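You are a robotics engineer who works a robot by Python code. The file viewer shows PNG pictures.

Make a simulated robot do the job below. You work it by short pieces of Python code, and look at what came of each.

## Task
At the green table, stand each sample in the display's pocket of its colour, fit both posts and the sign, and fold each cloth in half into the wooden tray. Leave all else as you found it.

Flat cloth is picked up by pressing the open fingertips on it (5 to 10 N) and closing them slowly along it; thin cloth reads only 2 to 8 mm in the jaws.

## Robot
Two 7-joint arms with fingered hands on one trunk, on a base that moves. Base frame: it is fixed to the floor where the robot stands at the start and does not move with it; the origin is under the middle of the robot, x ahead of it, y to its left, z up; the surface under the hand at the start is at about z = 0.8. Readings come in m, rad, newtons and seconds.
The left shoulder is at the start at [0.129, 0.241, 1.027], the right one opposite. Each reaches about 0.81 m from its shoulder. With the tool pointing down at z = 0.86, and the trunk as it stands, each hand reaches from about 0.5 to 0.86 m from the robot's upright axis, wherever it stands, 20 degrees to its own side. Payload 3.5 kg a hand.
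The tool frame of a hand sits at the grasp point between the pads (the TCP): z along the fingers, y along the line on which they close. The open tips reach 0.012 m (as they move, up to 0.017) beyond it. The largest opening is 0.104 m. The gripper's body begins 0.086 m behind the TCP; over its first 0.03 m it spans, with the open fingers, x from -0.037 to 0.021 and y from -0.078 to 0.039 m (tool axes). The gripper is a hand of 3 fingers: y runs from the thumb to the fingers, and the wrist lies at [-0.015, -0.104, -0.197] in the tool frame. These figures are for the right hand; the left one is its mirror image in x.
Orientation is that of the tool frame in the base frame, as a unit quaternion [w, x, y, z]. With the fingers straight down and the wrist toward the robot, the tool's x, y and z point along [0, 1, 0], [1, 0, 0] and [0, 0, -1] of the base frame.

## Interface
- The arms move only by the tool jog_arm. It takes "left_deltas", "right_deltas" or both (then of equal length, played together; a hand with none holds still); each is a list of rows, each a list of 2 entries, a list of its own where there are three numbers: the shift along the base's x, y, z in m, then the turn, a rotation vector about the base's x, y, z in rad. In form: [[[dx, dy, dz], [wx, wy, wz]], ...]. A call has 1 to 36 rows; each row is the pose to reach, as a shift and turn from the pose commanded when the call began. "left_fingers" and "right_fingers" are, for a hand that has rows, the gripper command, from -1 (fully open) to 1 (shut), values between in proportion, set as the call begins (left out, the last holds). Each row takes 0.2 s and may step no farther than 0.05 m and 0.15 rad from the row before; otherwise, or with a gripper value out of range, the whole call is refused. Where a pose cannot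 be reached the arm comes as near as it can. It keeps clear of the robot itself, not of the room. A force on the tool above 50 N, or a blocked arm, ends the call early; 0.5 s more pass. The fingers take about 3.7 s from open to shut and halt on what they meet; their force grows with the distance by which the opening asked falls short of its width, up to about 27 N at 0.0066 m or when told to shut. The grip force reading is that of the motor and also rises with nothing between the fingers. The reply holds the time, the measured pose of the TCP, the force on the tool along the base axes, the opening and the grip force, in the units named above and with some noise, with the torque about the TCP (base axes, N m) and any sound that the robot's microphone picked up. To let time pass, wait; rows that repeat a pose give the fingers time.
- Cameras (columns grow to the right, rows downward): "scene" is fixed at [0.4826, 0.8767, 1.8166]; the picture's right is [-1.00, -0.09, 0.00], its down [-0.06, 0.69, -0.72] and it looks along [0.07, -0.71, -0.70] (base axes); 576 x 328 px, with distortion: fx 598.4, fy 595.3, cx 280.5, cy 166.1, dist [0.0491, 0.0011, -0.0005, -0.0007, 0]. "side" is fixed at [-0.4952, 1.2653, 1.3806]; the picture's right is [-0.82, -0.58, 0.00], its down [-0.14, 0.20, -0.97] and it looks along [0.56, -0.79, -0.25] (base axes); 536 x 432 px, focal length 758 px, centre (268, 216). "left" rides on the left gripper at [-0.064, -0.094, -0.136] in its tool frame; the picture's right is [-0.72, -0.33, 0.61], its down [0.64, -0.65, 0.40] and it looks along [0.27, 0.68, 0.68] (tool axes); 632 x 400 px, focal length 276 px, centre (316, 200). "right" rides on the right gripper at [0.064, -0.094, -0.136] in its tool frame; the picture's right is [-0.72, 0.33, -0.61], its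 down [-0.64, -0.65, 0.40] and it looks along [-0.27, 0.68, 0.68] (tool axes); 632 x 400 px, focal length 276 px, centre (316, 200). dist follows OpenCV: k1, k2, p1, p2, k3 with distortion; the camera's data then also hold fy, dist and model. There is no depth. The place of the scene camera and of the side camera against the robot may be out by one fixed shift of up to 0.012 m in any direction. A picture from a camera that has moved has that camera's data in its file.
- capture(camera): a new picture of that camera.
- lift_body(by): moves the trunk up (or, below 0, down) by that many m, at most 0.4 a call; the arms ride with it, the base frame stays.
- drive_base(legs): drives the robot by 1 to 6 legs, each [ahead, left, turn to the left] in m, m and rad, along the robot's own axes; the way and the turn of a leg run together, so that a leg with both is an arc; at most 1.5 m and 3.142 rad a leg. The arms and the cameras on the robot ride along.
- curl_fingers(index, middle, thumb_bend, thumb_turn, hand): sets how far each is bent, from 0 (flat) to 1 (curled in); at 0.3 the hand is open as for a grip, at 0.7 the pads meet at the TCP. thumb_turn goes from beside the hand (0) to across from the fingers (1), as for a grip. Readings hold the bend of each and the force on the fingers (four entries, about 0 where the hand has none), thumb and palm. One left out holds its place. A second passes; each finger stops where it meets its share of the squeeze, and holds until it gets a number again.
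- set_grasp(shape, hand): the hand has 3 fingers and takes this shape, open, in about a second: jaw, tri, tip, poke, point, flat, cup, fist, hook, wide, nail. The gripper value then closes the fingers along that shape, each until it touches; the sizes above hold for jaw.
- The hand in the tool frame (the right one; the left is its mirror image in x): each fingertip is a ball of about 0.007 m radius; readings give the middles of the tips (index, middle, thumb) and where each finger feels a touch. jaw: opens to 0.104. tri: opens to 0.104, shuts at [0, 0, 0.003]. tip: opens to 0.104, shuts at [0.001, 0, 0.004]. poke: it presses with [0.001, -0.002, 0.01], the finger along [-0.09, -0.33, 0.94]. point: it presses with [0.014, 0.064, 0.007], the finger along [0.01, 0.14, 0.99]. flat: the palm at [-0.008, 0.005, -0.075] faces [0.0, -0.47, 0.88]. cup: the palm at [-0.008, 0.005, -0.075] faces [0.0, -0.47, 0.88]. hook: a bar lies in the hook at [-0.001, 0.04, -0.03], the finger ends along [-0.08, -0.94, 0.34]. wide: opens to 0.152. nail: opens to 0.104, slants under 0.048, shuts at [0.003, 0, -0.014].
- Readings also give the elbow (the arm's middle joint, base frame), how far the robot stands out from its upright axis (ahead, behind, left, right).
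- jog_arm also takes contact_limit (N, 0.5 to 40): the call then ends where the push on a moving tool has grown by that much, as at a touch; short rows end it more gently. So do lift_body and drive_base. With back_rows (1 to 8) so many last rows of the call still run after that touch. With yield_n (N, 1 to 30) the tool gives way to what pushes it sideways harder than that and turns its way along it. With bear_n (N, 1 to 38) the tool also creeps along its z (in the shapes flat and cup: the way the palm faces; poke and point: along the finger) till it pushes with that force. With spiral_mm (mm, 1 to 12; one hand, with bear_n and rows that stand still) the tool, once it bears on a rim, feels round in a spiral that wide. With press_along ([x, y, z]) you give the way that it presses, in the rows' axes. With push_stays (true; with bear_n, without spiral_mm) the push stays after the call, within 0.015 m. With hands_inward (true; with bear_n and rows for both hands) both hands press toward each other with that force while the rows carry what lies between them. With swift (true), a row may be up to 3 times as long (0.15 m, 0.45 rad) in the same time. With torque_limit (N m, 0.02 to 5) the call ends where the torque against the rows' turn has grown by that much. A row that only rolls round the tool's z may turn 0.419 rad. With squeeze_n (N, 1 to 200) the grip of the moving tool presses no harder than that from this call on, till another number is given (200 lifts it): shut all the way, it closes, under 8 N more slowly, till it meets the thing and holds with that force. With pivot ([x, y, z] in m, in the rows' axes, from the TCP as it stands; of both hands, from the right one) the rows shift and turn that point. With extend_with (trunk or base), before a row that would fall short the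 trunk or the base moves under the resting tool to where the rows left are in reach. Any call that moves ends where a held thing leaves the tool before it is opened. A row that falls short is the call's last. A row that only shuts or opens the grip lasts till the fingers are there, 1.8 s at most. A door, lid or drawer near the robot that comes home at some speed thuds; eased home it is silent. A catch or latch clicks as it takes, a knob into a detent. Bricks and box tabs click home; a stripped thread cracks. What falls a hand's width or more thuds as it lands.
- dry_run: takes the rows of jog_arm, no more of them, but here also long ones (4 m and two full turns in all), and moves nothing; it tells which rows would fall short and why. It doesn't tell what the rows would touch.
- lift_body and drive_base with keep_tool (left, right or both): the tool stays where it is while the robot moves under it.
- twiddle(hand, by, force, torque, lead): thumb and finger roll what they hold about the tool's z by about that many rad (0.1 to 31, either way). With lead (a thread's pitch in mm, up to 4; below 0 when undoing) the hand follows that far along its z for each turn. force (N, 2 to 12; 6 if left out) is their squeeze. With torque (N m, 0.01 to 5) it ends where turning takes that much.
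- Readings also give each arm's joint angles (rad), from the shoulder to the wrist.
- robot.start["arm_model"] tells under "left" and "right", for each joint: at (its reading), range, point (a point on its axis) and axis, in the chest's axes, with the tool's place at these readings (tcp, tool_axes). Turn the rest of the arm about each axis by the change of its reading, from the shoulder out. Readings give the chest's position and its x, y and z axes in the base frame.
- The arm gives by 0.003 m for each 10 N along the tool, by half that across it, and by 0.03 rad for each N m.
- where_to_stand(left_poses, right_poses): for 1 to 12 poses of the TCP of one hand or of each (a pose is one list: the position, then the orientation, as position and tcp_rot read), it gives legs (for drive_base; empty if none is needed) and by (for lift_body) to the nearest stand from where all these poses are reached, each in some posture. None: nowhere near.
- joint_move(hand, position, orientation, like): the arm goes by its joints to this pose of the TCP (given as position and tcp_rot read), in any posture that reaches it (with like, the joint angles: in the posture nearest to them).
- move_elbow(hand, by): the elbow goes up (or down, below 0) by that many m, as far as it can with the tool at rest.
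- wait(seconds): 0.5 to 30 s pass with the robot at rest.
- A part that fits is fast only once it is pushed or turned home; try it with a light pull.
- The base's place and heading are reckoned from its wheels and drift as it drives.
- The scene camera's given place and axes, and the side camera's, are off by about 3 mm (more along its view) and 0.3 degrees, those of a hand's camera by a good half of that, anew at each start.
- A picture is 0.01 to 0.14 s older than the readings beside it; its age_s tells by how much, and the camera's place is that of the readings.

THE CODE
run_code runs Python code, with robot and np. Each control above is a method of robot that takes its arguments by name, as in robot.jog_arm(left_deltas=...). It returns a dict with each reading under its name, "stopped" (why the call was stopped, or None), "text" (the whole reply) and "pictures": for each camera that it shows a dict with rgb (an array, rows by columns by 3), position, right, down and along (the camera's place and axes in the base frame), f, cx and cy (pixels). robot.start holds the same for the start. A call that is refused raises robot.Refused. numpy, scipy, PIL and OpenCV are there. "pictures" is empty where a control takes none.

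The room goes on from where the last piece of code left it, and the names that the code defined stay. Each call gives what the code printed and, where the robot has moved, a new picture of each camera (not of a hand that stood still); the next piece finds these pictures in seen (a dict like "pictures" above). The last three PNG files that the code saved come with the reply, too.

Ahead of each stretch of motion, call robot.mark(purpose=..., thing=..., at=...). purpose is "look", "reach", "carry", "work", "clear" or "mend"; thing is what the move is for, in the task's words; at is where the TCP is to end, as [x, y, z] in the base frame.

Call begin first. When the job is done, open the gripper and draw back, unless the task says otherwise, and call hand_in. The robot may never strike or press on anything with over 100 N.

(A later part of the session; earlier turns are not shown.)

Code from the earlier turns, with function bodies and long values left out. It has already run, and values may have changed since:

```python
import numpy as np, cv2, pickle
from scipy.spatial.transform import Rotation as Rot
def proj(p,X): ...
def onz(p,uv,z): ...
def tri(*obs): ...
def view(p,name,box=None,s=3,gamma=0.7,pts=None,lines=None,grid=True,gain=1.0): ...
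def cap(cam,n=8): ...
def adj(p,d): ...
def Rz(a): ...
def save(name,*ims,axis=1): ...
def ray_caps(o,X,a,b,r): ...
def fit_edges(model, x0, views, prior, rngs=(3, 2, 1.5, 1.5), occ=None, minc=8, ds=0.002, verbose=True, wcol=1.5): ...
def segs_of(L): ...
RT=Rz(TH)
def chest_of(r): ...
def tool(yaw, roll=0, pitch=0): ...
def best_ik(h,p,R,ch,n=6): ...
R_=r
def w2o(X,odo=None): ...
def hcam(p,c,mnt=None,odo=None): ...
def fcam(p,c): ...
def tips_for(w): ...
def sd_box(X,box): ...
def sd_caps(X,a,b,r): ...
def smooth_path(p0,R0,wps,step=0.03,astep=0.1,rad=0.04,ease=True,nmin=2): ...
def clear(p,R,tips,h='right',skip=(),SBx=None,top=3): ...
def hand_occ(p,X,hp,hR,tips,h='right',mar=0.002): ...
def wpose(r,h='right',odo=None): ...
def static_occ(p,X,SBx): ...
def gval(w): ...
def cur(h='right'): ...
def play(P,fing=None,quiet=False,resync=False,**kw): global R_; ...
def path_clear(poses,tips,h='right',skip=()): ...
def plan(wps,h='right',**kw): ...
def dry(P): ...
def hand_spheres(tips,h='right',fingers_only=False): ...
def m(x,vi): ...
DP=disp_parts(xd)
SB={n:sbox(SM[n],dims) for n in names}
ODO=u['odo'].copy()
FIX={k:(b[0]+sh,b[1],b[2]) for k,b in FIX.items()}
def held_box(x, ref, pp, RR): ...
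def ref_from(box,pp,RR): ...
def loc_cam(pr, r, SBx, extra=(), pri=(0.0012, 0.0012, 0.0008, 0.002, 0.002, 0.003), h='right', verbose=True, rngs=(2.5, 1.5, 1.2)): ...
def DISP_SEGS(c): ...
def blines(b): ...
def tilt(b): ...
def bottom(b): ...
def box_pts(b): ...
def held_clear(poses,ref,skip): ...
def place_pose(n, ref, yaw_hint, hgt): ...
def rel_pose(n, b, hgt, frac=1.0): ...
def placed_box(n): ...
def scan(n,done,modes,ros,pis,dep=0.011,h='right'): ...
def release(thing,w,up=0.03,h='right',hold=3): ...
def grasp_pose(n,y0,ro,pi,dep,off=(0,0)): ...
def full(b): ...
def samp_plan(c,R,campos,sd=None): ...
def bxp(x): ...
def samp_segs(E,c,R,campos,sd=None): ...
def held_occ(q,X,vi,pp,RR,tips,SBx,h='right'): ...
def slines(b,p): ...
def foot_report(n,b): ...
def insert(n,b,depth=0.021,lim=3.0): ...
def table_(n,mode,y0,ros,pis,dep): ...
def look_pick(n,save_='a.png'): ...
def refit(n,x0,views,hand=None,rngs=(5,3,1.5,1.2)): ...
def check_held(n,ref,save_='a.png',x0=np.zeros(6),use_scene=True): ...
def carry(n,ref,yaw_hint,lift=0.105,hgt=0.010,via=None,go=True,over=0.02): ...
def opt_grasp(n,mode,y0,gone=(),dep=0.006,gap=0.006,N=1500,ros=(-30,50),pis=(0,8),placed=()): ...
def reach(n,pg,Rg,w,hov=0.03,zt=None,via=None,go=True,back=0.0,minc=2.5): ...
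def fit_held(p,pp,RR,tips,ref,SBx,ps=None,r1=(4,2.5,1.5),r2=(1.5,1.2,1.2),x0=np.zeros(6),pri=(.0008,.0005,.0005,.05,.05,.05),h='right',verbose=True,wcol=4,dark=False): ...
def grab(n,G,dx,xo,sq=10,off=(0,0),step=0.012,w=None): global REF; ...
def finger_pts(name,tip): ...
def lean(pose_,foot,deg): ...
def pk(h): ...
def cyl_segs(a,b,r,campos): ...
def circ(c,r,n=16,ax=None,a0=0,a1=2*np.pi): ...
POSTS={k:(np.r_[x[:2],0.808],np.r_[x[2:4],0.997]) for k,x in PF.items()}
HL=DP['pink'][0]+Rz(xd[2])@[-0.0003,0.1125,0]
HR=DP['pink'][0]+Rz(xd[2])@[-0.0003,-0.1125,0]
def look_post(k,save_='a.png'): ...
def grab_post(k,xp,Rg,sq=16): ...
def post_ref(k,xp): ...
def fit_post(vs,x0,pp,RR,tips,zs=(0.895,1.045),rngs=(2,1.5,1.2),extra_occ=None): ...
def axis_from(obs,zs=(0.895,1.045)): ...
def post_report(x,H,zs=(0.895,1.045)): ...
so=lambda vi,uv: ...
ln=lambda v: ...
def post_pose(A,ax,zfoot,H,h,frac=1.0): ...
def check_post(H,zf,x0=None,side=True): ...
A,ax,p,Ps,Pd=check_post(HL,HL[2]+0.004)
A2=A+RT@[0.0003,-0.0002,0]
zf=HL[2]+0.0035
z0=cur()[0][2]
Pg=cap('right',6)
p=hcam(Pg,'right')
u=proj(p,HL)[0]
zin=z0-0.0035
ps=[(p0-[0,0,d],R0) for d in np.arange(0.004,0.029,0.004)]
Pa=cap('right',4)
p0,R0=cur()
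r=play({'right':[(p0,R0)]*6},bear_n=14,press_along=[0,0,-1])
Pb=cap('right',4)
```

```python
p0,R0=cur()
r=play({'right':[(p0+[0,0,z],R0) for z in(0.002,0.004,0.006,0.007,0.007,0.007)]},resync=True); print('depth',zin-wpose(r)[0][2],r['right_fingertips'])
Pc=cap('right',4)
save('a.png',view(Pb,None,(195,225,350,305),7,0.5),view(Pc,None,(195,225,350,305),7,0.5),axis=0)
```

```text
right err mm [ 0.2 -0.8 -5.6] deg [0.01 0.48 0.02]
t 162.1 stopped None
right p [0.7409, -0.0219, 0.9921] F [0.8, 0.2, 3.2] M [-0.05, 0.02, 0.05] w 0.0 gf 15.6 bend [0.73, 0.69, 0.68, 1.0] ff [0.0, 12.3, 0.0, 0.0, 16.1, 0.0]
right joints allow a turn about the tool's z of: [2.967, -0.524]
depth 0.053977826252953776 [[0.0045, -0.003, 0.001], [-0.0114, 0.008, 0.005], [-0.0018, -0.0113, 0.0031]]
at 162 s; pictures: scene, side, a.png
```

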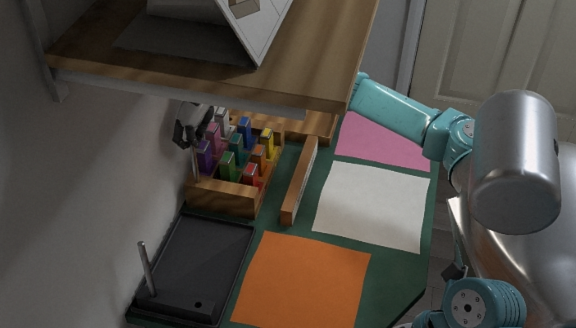

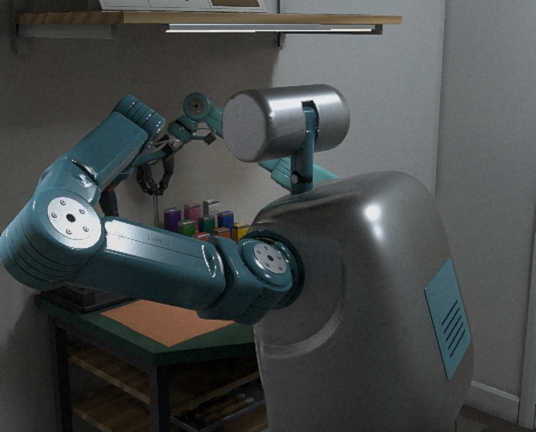

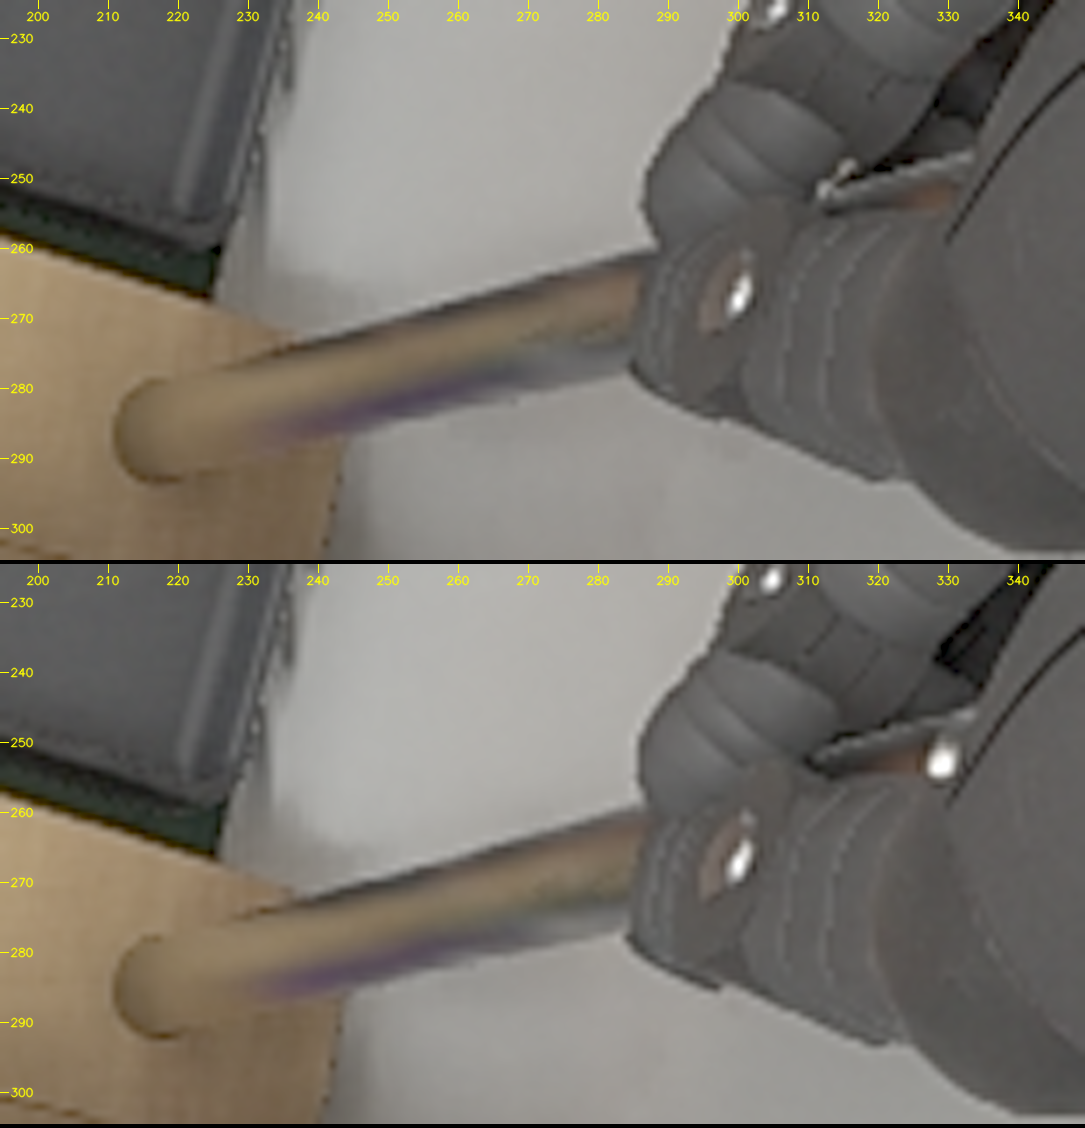

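```python
p0,R0=cur()
r=play({'right':[(p0+[0,0,z],R0) for z in(0.002,0.004,0.006,0.007,0.007,0.007)]},resync=True,contact_limit=7); print('depth',zin-wpose(r)[0][2],r['right_fingertips'])
Pd_=cap('right',4)
save('a.png',view(Pc,None,(195,225,350,305),7,0.5),view(Pd_,None,(195,225,350,305),7,0.5),axis=0)
```

```text
right err mm [ 0.1 -0.5 -1.7] deg [-0.11  0.03 -0.01]
t 163.5 stopped None
right p [0.741, -0.0224, 0.9974] F [0.8, 0.3, -1.0] M [0.0, 0.01, 0.0] w 0.0 gf 15.8 bend [0.73, 0.68, 0.69, 1.0] ff [0.1, 12.3, 0.1, 0.0, 16.1, 0.0]
right joints allow a turn about the tool's z of: [2.967, -0.524]
depth 0.048677826252953804 [[0.0045, -0.003, 0.001], [-0.01, 0.0083, 0.0047], [-0.0006, -0.0114, 0.0035]]
at 164 s; pictures: scene, right, side, a.png
```

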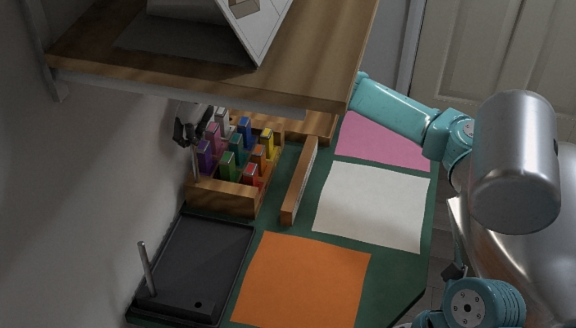

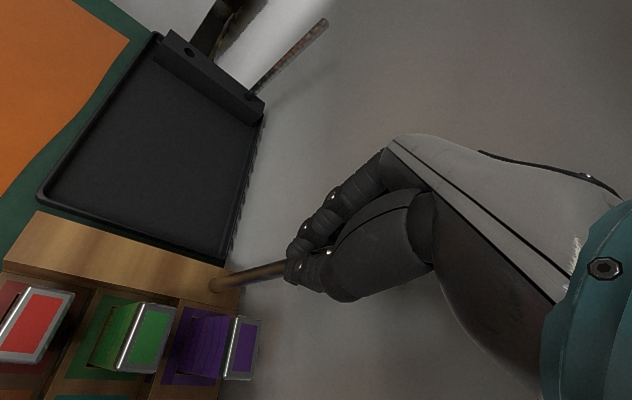

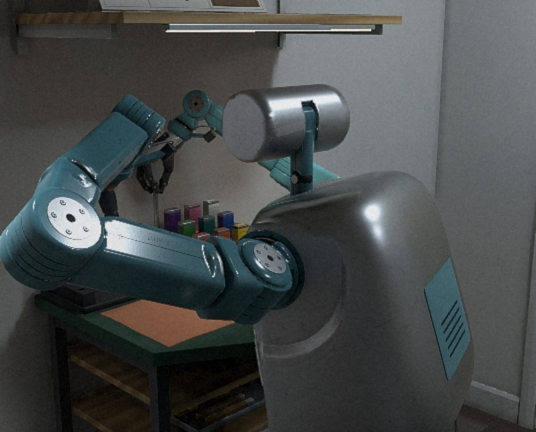

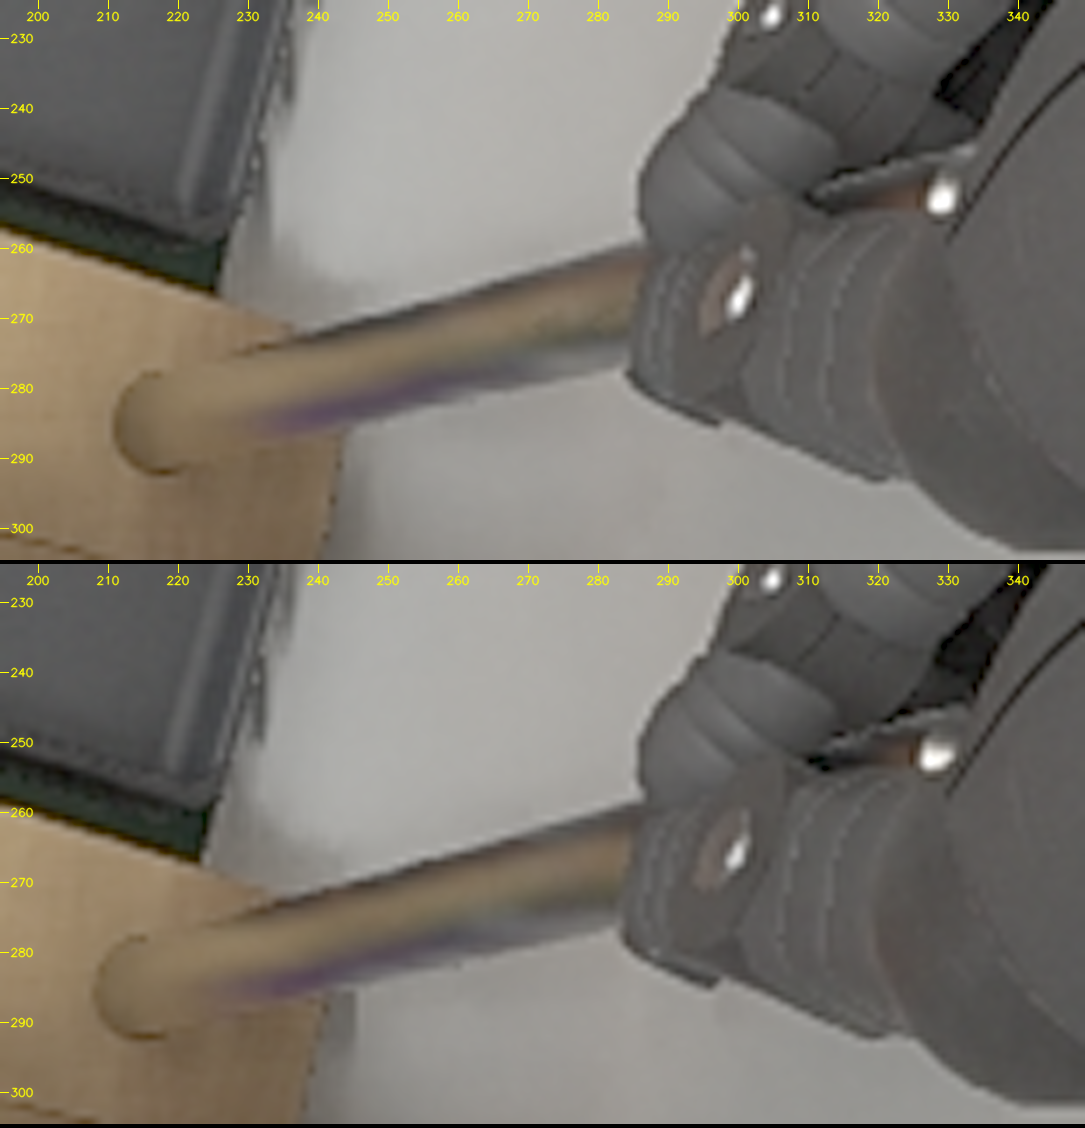

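```python
p0,R0=cur()
r=play({'right':[(p0-[0,0,z],R0) for z in(0.002,0.004,0.006,0.008)]},contact_limit=3.5); print('depth',zin-wpose(r)[0][2])
POSTS['postL']=(HL-[0,0,0.05],HL+[0,0,0.14])
p0,R0=cur(); robot.mark(purpose='clear',thing='post',at=w2o(p0+[0,0,0.05]).tolist())
play({'right':[(p0,R0)]*5+[(p0+[0,0,z],R0) for z in(0.008,0.025,0.05)]},{'right':gval(0.03)},squeeze_n=11)
k='postA'; GP=np.array([0.0012,0.0,0.004]); GR=(54,16,0); Rg=tool(*GR); pg=POSTS[k][1]-[0,0,0.022]-Rg@GP
ps=plan([(pg+RT@[-0.004,-0.04,0.062],Rg,0.04),(pg+[0,0,0.042],Rg)])
c=path_clear(ps,tips_for(0.032)); d=dry({'right':ps}); print(len(ps),c,d)
if c[0][0]>3 and 'every row' in d:
    robot.mark(purpose='reach',thing='post',at=w2o(pg).tolist()); play({'right':ps}); xp=look_post(k)
```

```text
right err mm [-0.2  0.5  3.1] deg [ 0.03  0.11 -0.  ]
t 165.1 stopped stopped in row 4 (right hand): the force on the tool changed by as much as was asked; the commanded pose now lies on the row's line, as far along as the tool got
right p [0.7408, -0.0219, 0.9925] F [1.0, 0.5, 0.9] M [-0.07, 0.1, 0.04] w 0.0006 gf 15.8 bend [0.73, 0.69, 0.68, 1.0] ff [0.0, 13.8, 0.1, 0.1, 16.9, 0.0]
right joints allow a turn about the tool's z of: [2.967, -0.524] | stopped in row 4 (right hand): the force on the tool changed by as much as was asked; the commanded pose now lies on the row's line, as far along as the tool got
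depth 0.05357782625295371
right err mm [-0.3 -0.1 -0.1] deg [ 0. -0. -0.]
t 168.2 stopped None
right p [0.7405, -0.022, 1.0424] F [0.8, 0.1, -0.2] M [-0.02, 0.06, 0.02] w 0.0309 gf 0.0 bend [0.59, 0.59, 0.58, 1.0] ff [0.1, 0.0, 0.1, 0.0, 0.1, 0.0]
right joints allow a turn about the tool's z of: [2.793, -0.349]
12 ((13.7, 'wall', 'middle0'), 0) every row is in reach
right err mm [-0.2 -0.3 -0.9] deg [ 0.01  0.18 -0.04]
t 170.9 stopped None
right p [0.7796, 0.2497, 1.0203] F [1.6, 0.1, -0.6] M [0.02, 0.15, 0.07] w 0.0309 gf 0.0 bend [0.59, 0.59, 0.58, 1.0] ff [0.0, 0.0, 0.0, 0.0, 0.0, 0.0]
right joints allow a turn about the tool's z of: [1.396, -0.175]
post off mm [ 7.68  1.85  0.78 -0.03 -0.16] [160] 0.7625
at 171 s; pictures: scene, right, side, a.png
```

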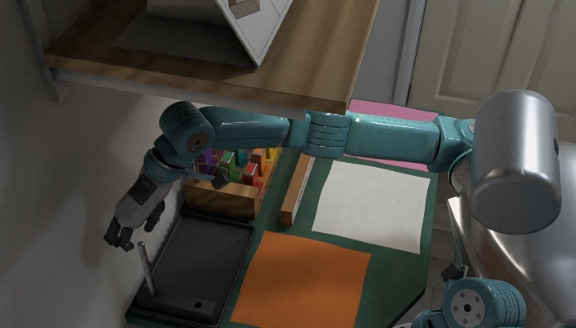

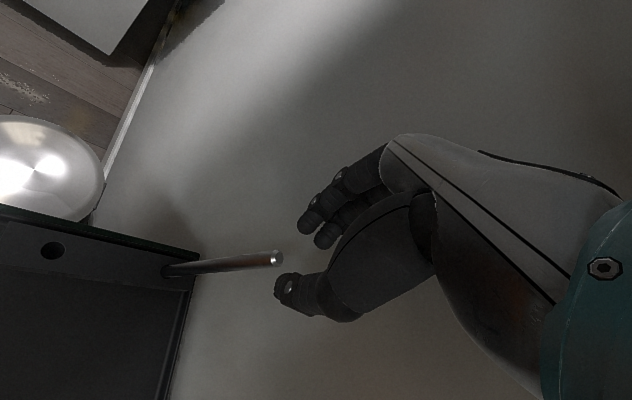

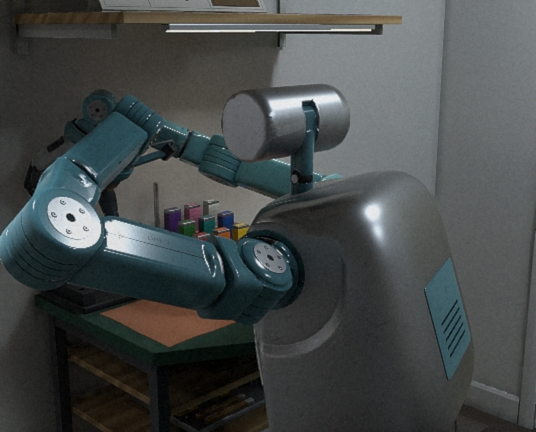

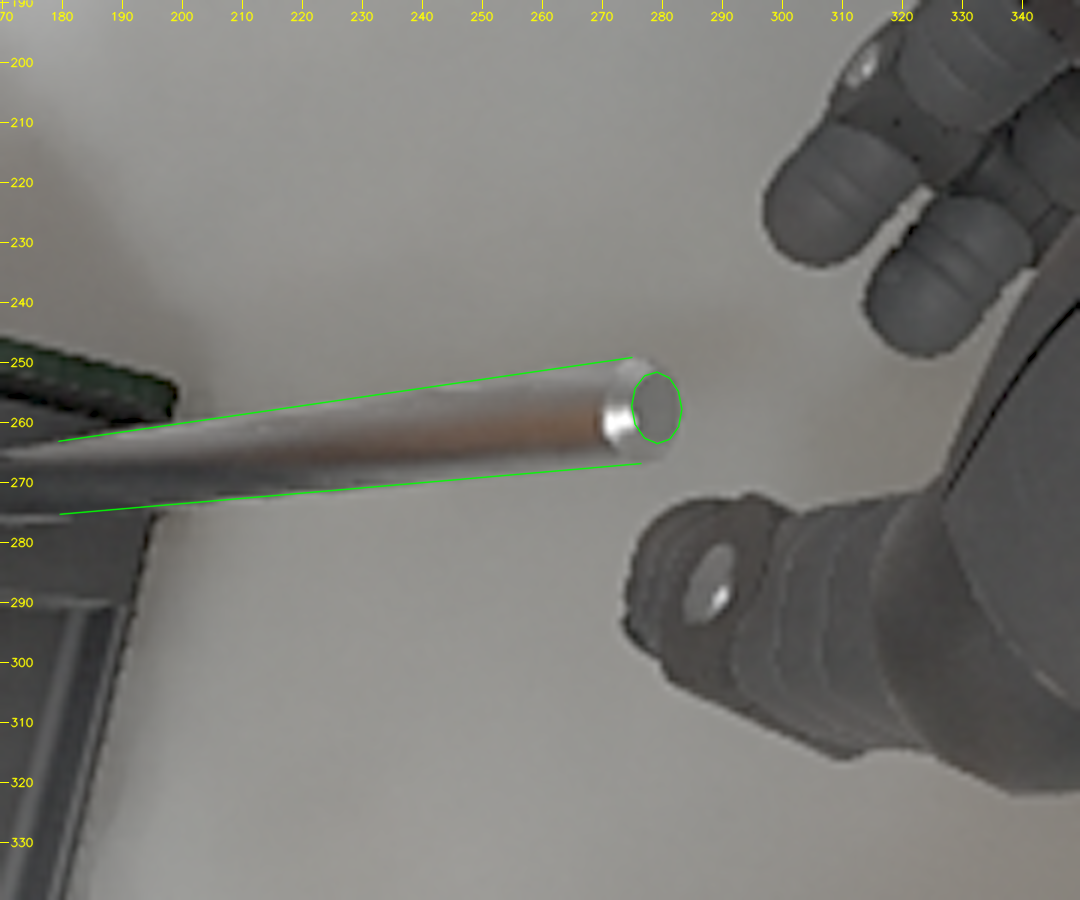

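```python
grab_post(k,xp,Rg,sq=11)
Pg=cap('right',6); p=hcam(Pg,'right')
view(p,'a.png',(170,190,360,340),6,0.5,lines=[np.array(s) for s in cyl_segs(np.r_[xp[2:4],0.85],np.r_[xp[2:4],0.994],0.006,p['position'])])
```

```text
down [0.0, 0.0, 0.1, 0.1, 0.0, 0.0] [1.0, 0.6, -0.5]
right err mm [ 0.1 -0.2 -0.3] deg [ 0.03 -0.07  0.09]
t 174.4 stopped None
right p [0.7805, 0.2497, 0.9789] F [0.6, 0.8, -0.5] M [-0.06, -0.01, -0.02] w 0.0057 gf 10.9 bend [0.67, 0.71, 0.67, 1.0] ff [7.5, 1.3, 0.1, 0.0, 7.8, 0.1]
right joints allow a turn about the tool's z of: [1.571, -0.175]
[[0.0058, 0.0114, 0.0039], [-0.0113, 0.0042, 0.0033], [-0.0006, -0.0097, 0.0021]]
at 174 s; pictures: scene, right, side, a.png
```

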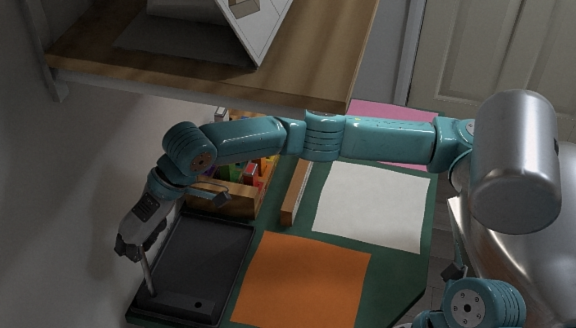

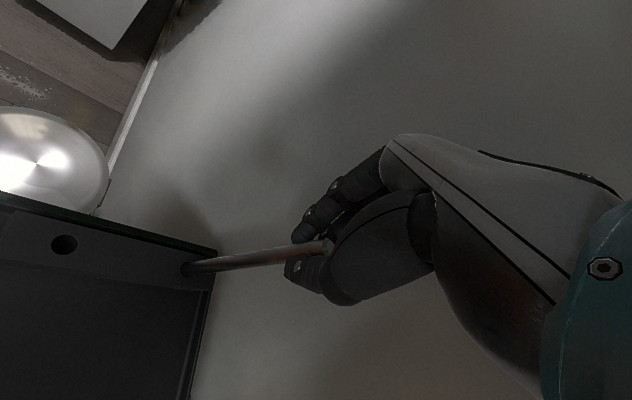

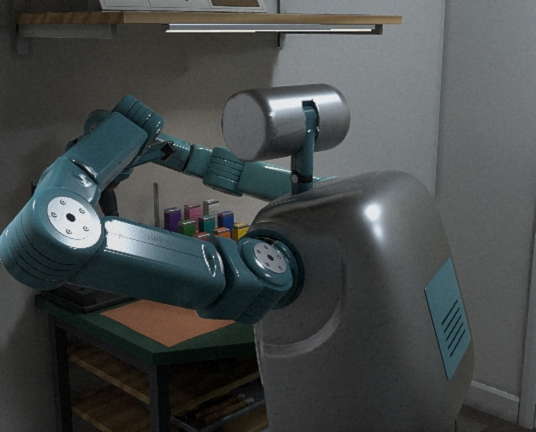

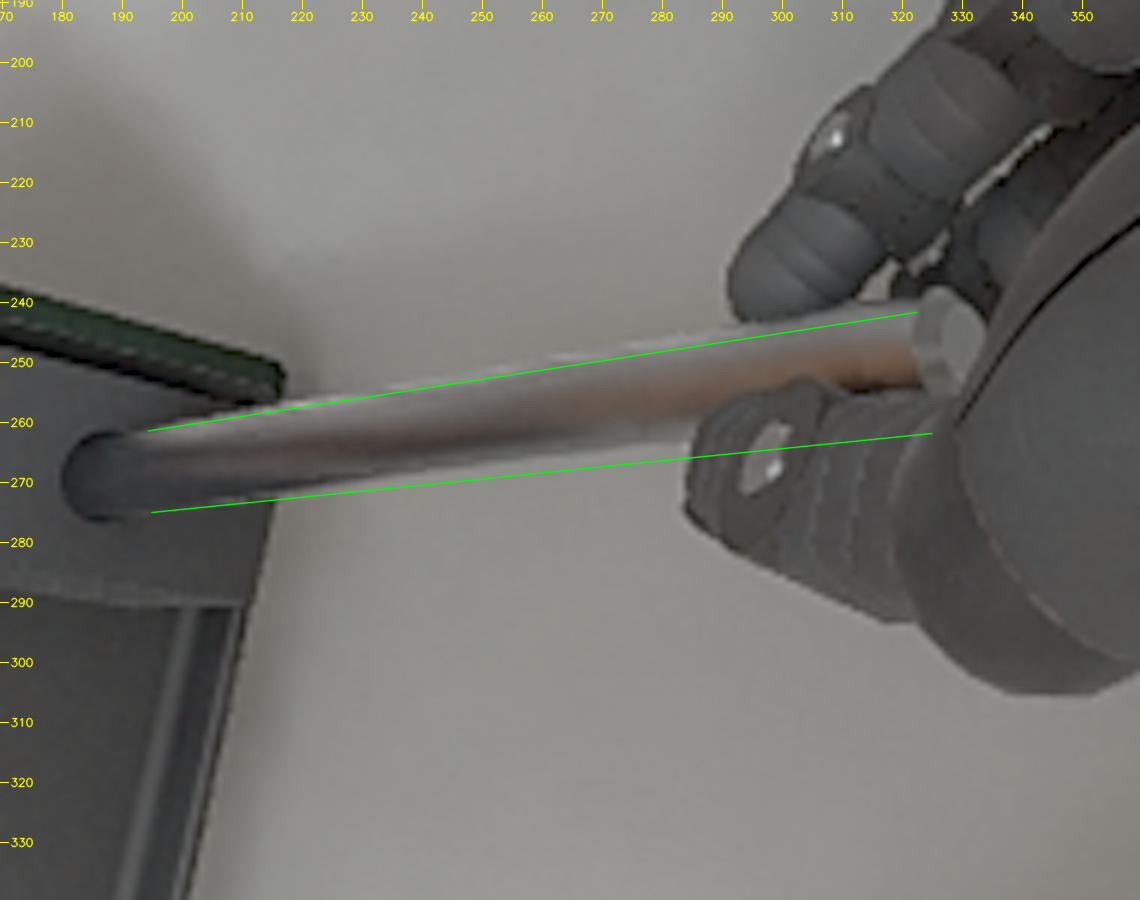

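```python
pp,RR=wpose(R_); PR=(np.array([0.0026,0.0008,0.003])+RR.T@[0,0,0.0215],RR.T@[0,0,1.]); PL=0.19
p0,R0=cur(); R1=R0; p1=HR+[0,0,0.011+PL]-R1@PR[0]; zt=p1[2]+0.022
wps=[(np.r_[p0[:2],p0[2]+0.065],R0,0.02),(RT@np.array([0.61,0.15,zt]),R0,0.08),(RT@np.array([0.59,-0.135,zt]),R0,0.06),(p1+RT@[-0.02,-0.005,0.012],R1,0.02),(p1,R1)]
ps=[(p0+[0,0,z],R0) for z in(0.004,0.012,0.024,0.04)]+smooth_path(p0+[0,0,0.04],R0,wps,step=0.03)[1:]
c=path_clear(ps,R_['right_fingertips'],skip=(k,)); d=dry({'right':ps})
def rod_clear(ps,skip):
    out=[]
    for i,(p_,R__) in enumerate(ps):
        X=p_+R__@PR[0]-np.linspace(0,PL,20)[:,None]*(R__@PR[1])
        for kk,b in list(FIX.items())+list(SB.items()):
            if kk not in skip: out.append((round(float(sd_box(X,b).min()-0.006)*1e3,1),kk,i))
        for kk,(a,b) in POSTS.items():
            if kk not in skip: out.append((round(float(sd_caps(X,a,b,0.012).min())*1e3,1),kk,i))
    return sorted(out)[:3]
rc_=rod_clear(ps[4:],(k,'blockR','tier2')); print(len(ps),c,rc_,d)
if c[0][0]>3 and rc_[0][0]>4 and 'every row' in d:
    robot.mark(purpose='carry',thing='post',at=w2o(p1-[0,0,0.06]).tolist()); play({'right':ps}); POSTS.pop(k); print(R_['right_fingertips'])
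    A,ax,p,Ps,Pd=check_post(HR,HR[2]+0.011)
```

```text
29 ((9.9, 'wall', 'middle0'), 28) [(15.3, 'red', 12), (16.3, 'red', 11), (18.7, 'red', 13)] every row is in reach
right err mm [-0.7 -0.7 -0.9] deg [ 0.03  0.15 -0.29]
t 180.7 stopped None
right p [0.7099, -0.2507, 1.0571] F [0.3, 0.1, -0.4] M [-0.06, 0.0, 0.01] w 0.0033 gf 11.1 bend [0.67, 0.71, 0.68, 1.0] ff [8.4, 0.8, 0.1, 0.1, 7.9, 0.1]
right joints allow a turn about the tool's z of: [3.142, 0.0]
[[0.0058, 0.0114, 0.0039], [-0.0113, 0.0042, 0.0033], [-0.0004, -0.0101, 0.003]]
hand offset mm [-1.58  0.85  2.02] deg [-0.42 -0.18 -0.03] [960] 0.3 0.65
[62] 0.35 0.69 [3.61 0.42 3.06 0.26]
foot vs hole (a,b) mm [-1.57  3.82] tilt deg [ 0.32 -2.06]
at 181 s; pictures: scene, right, side, a.png, b.png
```

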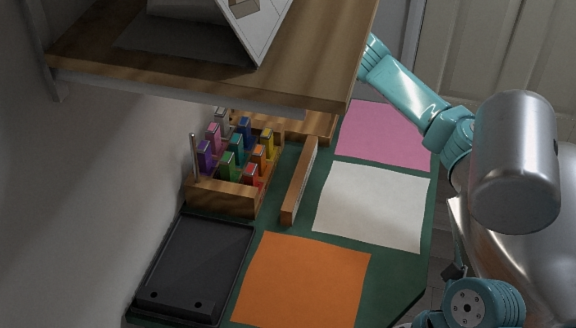

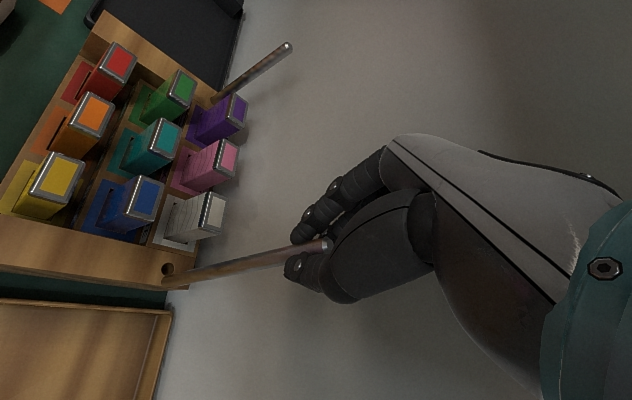

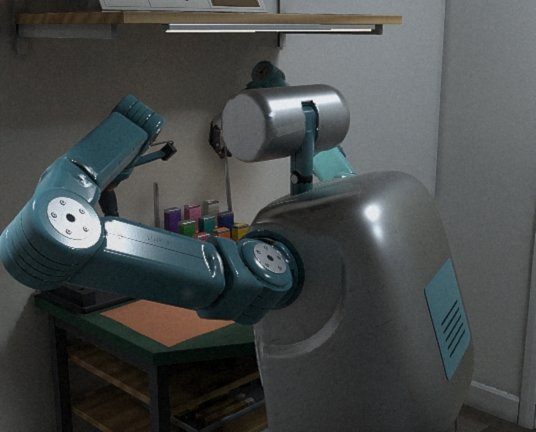

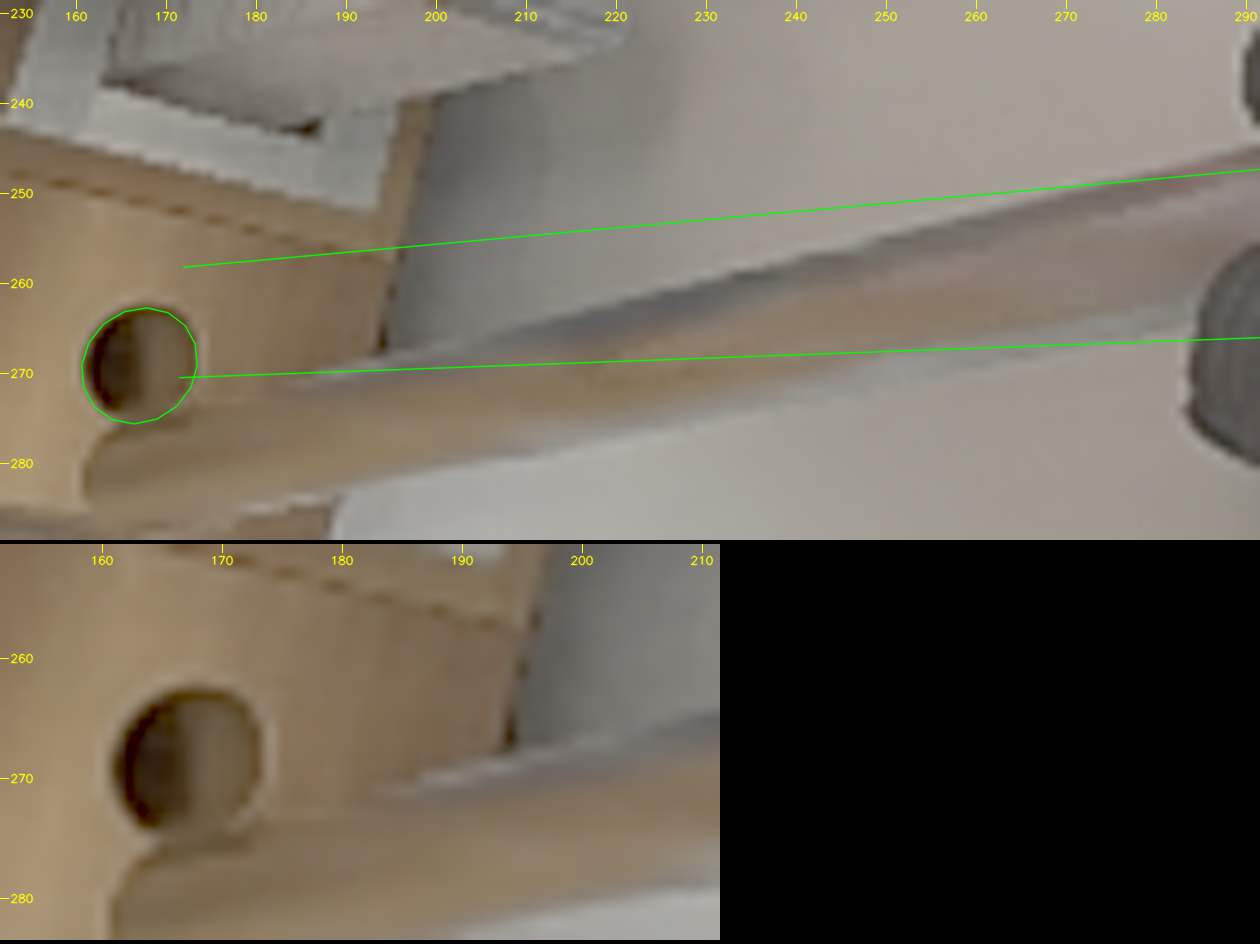

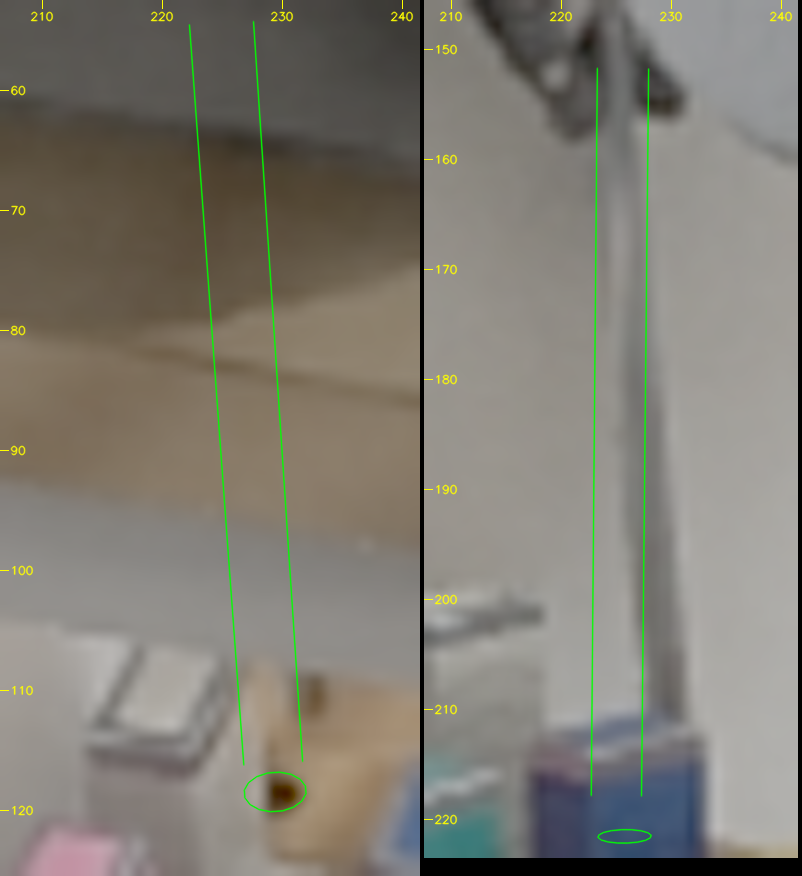

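```python
def loc_hole(Pg,r,H):
    # camera shifted so that the pocket frames and the socket rims line up
    p=hcam(Pg,'right'); pp,RR=wpose(r); segs=np.array([s for n_,(c,a,b) in DP.items() for s in segs_of(b)]+segs_of(circ(H,0.0063,12))*3)
    def vf(x):
        dR=Rot.from_rotvec(x[3:]).as_matrix(); return adj(p,np.r_[x[:3]+(dR-np.eye(3))@(p['position']-pp),x[3:]])
    def oc(x,vi,q,X,uv):
        k=static_occ(p,X,{n_:(b[0],b[1],b[2]+0.003) for n_,b in SB.items()})|hand_occ(p,X,pp,RR,r['right_fingertips'],mar=0.003)
        if ROD is not None: k|=ray_caps(np.array(p['position']),X,*ROD,0.0075)
        return k
    x,info=fit_edges(lambda x,vi:segs,np.zeros(6),[vf],(.0008,.0008,.0005,.002,.002,.003),rngs=(2,1.5,1.2),occ=oc,ds=0.003,verbose=False)
    print('hand offset mm',(x[:3]*1000).round(2),'deg',np.degrees(x[3:]).round(2),info['n'],round(info['med'],2),round(info['inl'],2))
    return vf(x),pp+x[:3],Rot.from_rotvec(x[3:]).as_matrix()@RR
ROD=None; Pg=cap('right',8); p,pp,RR=loc_hole(Pg,R_,HR)
print('hole px',proj(p,HR),proj(Ps,HR))
zf=0.8865
F1=onz(p,(166.6,281.3),zf+0.002); G1=pp+RR@[0.0026,0.0008,0.003]; print('foot from hand cam',(F1-HR)@RT*1000,'grip',(G1-HR)@RT*1000)
X,e=tri((p,(166.6,281.3)),(Ps,(231.3,111))); print('tri',(X-HR)@RT*1000,e)
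x0=axis_from([(p,(200,274.3),(280,255.3)),(Pd,(229.6,208),(225.3,162))]); post_report(x0,HR)
ax=(G1-F1)/np.linalg.norm(G1-F1); print('tilt',np.degrees(ax@RT))
ln=lambda v:[np.array(s) for s in cyl_segs(F1,F1+ax*0.185,0.006,v['position'])]+[circ(HR,0.0063),circ(F1,0.006,ax=ax)]
save('a.png',view(p,None,(150,228,340,295),7,0.5,lines=ln(p)),view(p,None,(152,255,200,295),14,0.5,lines=ln(p)),axis=0)
save('b.png',view(Ps,None,(220,100,242,125),24,0.5,lines=ln(Ps)),view(Pd,None,(210,140,244,222),10,0.5,lines=ln(Pd)),view(Pd,None,(145,170,170,235),12,0.5,lines=[np.array(s) for s in cyl_segs(*POSTS['postL'],0.006,Pd['position'])]+[circ(POSTS['postL'][1],0.004)]))
```

```text
hand offset mm [-0.35 -0.48  0.99] deg [-0.09  0.08  0.09] [326] 0.09 0.93
hole px [[167.2284 268.7846]] [[229.4296 118.4902]]
foot from hand cam [ -3.307  -13.3456  13.5596] grip [ -0.909   -1.3507 179.5494]
tri [ -2.1475 -13.2747  13.2545] [[1.0, 0.1], [0.3, 0.2]]
foot vs hole (a,b) mm [ -2.88 -14.23] tilt deg [1.1  4.93]
tilt [ 0.8255  4.1292 57.1408]
at 181 s; pictures: a.png, b.png
```

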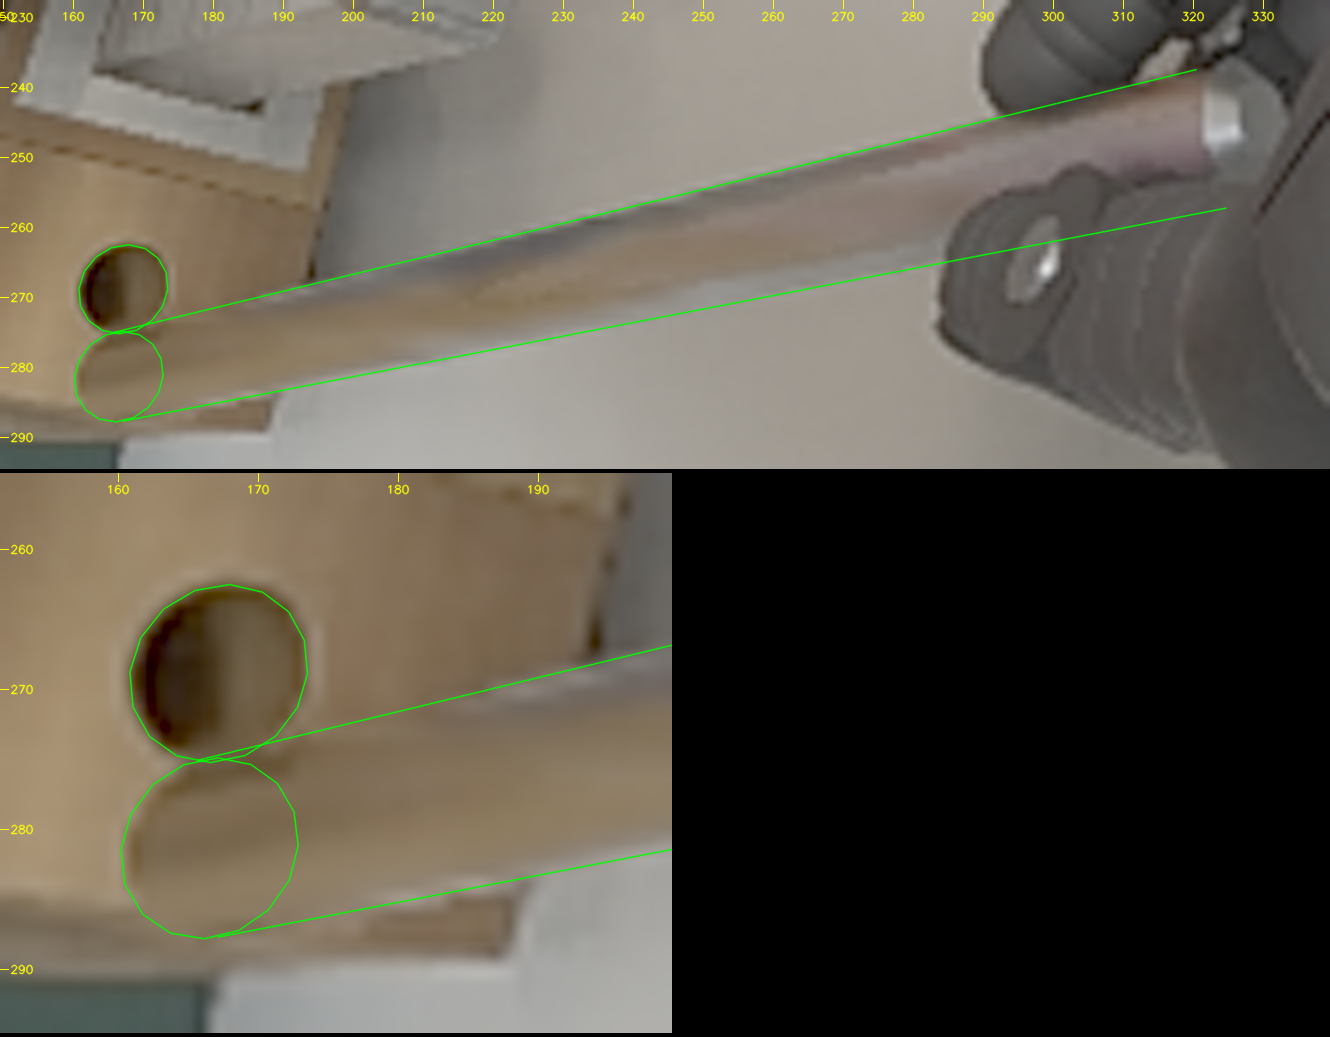

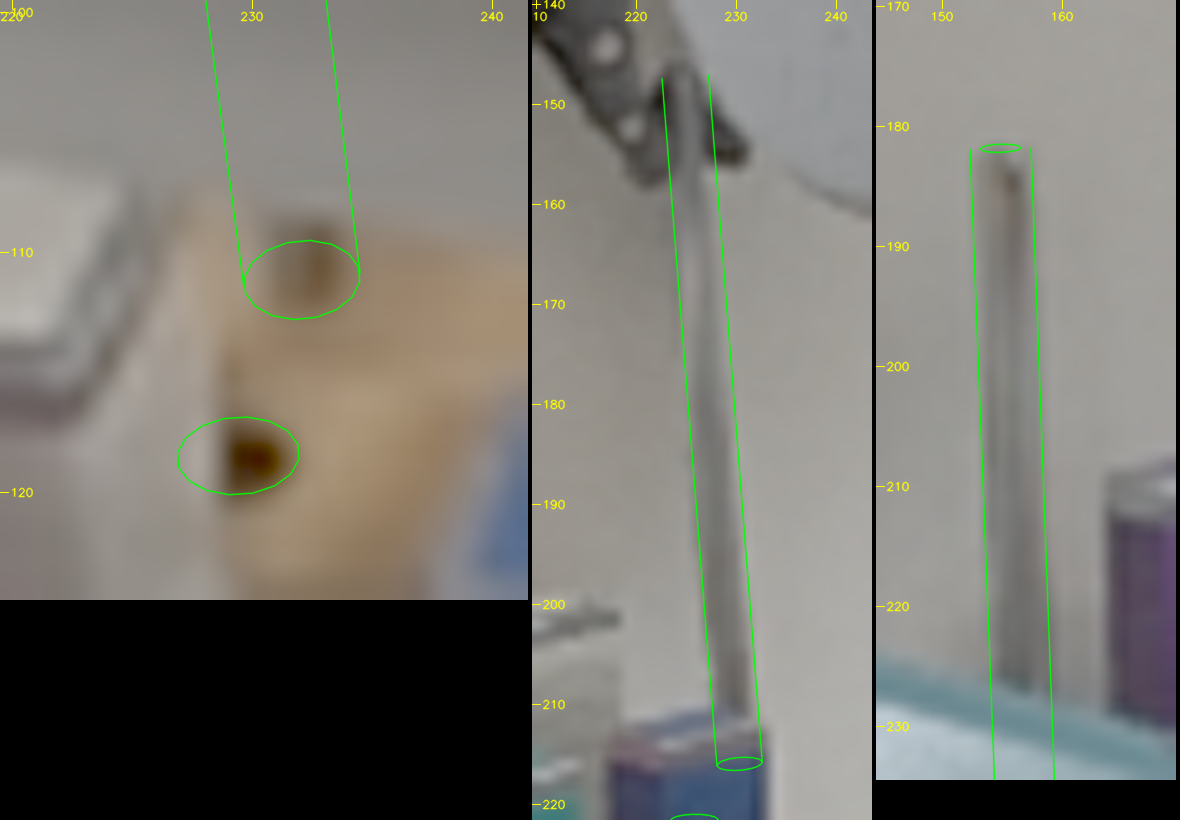

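```python
import inspect
tips=np.array(R_['right_fingertips'])
for frac in (0,0.5,0.75,1.0):
    p,R=post_pose(F1,ax,zf,HR,0.004,frac)
    ps=plan([(p,R)],step=0.006,astep=0.03)
    pe=p+[0,0,-0.054]
    print(frac,p.round(4),len(ps),path_clear(ps,tips),clear(pe,R,tips),best_ik('right',w2o(p),Rz(-ODO[2])@R,chest_of(R_))[0],best_ik('right',w2o(pe),Rz(-ODO[2])@R,chest_of(R_))[0])
    print('   ',dry({'right':ps+[(p+[0,0,-0.027],R),(pe,R)]}))
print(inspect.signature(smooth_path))
```

```text
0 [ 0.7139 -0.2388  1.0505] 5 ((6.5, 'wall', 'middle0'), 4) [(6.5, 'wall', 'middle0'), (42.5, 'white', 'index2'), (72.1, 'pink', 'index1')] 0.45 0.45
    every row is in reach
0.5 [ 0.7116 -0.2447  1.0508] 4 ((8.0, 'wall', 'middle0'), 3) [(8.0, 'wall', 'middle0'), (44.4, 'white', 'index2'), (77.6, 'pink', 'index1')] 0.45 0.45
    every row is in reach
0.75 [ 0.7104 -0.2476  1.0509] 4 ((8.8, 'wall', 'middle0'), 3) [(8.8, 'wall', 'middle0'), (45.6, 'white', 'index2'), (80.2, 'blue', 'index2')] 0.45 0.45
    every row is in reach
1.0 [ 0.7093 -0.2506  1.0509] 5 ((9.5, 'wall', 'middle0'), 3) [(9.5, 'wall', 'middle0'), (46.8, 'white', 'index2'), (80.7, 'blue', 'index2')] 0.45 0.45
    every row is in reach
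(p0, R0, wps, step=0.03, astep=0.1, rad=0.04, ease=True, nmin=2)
at 181 s; pictures: scene, side
```

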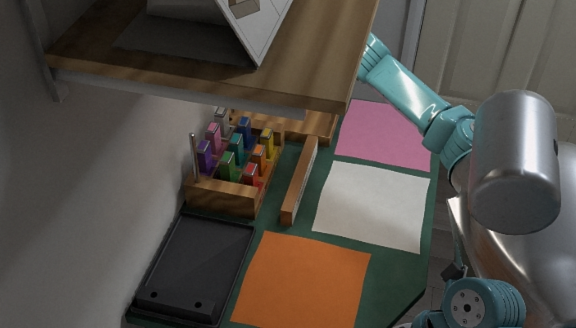

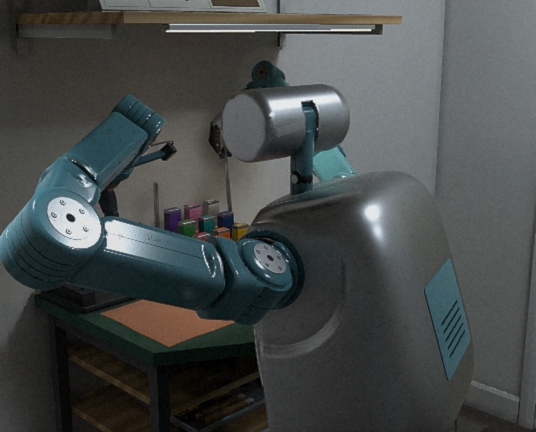

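```python
p0,R0=cur()
p,R=post_pose(F1,ax,zf,HR,0.004,1.0)
robot.mark(purpose='carry',thing='post',at=w2o(p).tolist())
r=play({'right':plan([(p,R)],step=0.006,astep=0.03)})
Ph=cap('right',8); Ps=cap('scene',8); Pd=cap('side',8)
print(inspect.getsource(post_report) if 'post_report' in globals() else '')
ph,pp,RR=loc_hole(Ph,R_,HR)
sc=fcam(Ps,'scene'); sd=fcam(Pd,'side')
A0=HR+[0,0,0.004]; A1=A0+[0,0,0.19]
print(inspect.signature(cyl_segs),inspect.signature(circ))
u=proj(ph,HR[None])[0]; print(u)
box=(int(u[0])-45,int(u[1])-45,int(u[0])+45,int(u[1])+45)
v1=view(ph,None,box,s=8,gamma=0.6,lines=[circ(HR,0.0064,24),circ(A0,0.004,24),np.array([A0,A1])])
v0=view(ph,None,box,s=8,gamma=0.6)
save('a.png',v0,v1)
```

```text
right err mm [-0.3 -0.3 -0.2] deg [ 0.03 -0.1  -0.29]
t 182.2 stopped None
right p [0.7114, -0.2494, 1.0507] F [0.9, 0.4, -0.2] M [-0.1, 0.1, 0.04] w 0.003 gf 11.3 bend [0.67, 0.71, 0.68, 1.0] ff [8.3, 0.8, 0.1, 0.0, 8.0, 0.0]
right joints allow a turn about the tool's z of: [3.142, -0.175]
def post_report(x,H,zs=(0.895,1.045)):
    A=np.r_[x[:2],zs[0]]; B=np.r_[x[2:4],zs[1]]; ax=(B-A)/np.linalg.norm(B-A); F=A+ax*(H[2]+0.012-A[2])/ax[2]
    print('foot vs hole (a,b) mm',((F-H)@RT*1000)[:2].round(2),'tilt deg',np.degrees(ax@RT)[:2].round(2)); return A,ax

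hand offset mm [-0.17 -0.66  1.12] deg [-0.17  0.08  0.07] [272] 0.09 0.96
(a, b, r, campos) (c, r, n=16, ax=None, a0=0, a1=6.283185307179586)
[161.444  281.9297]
at 182 s; pictures: scene, right, side, a.png
```

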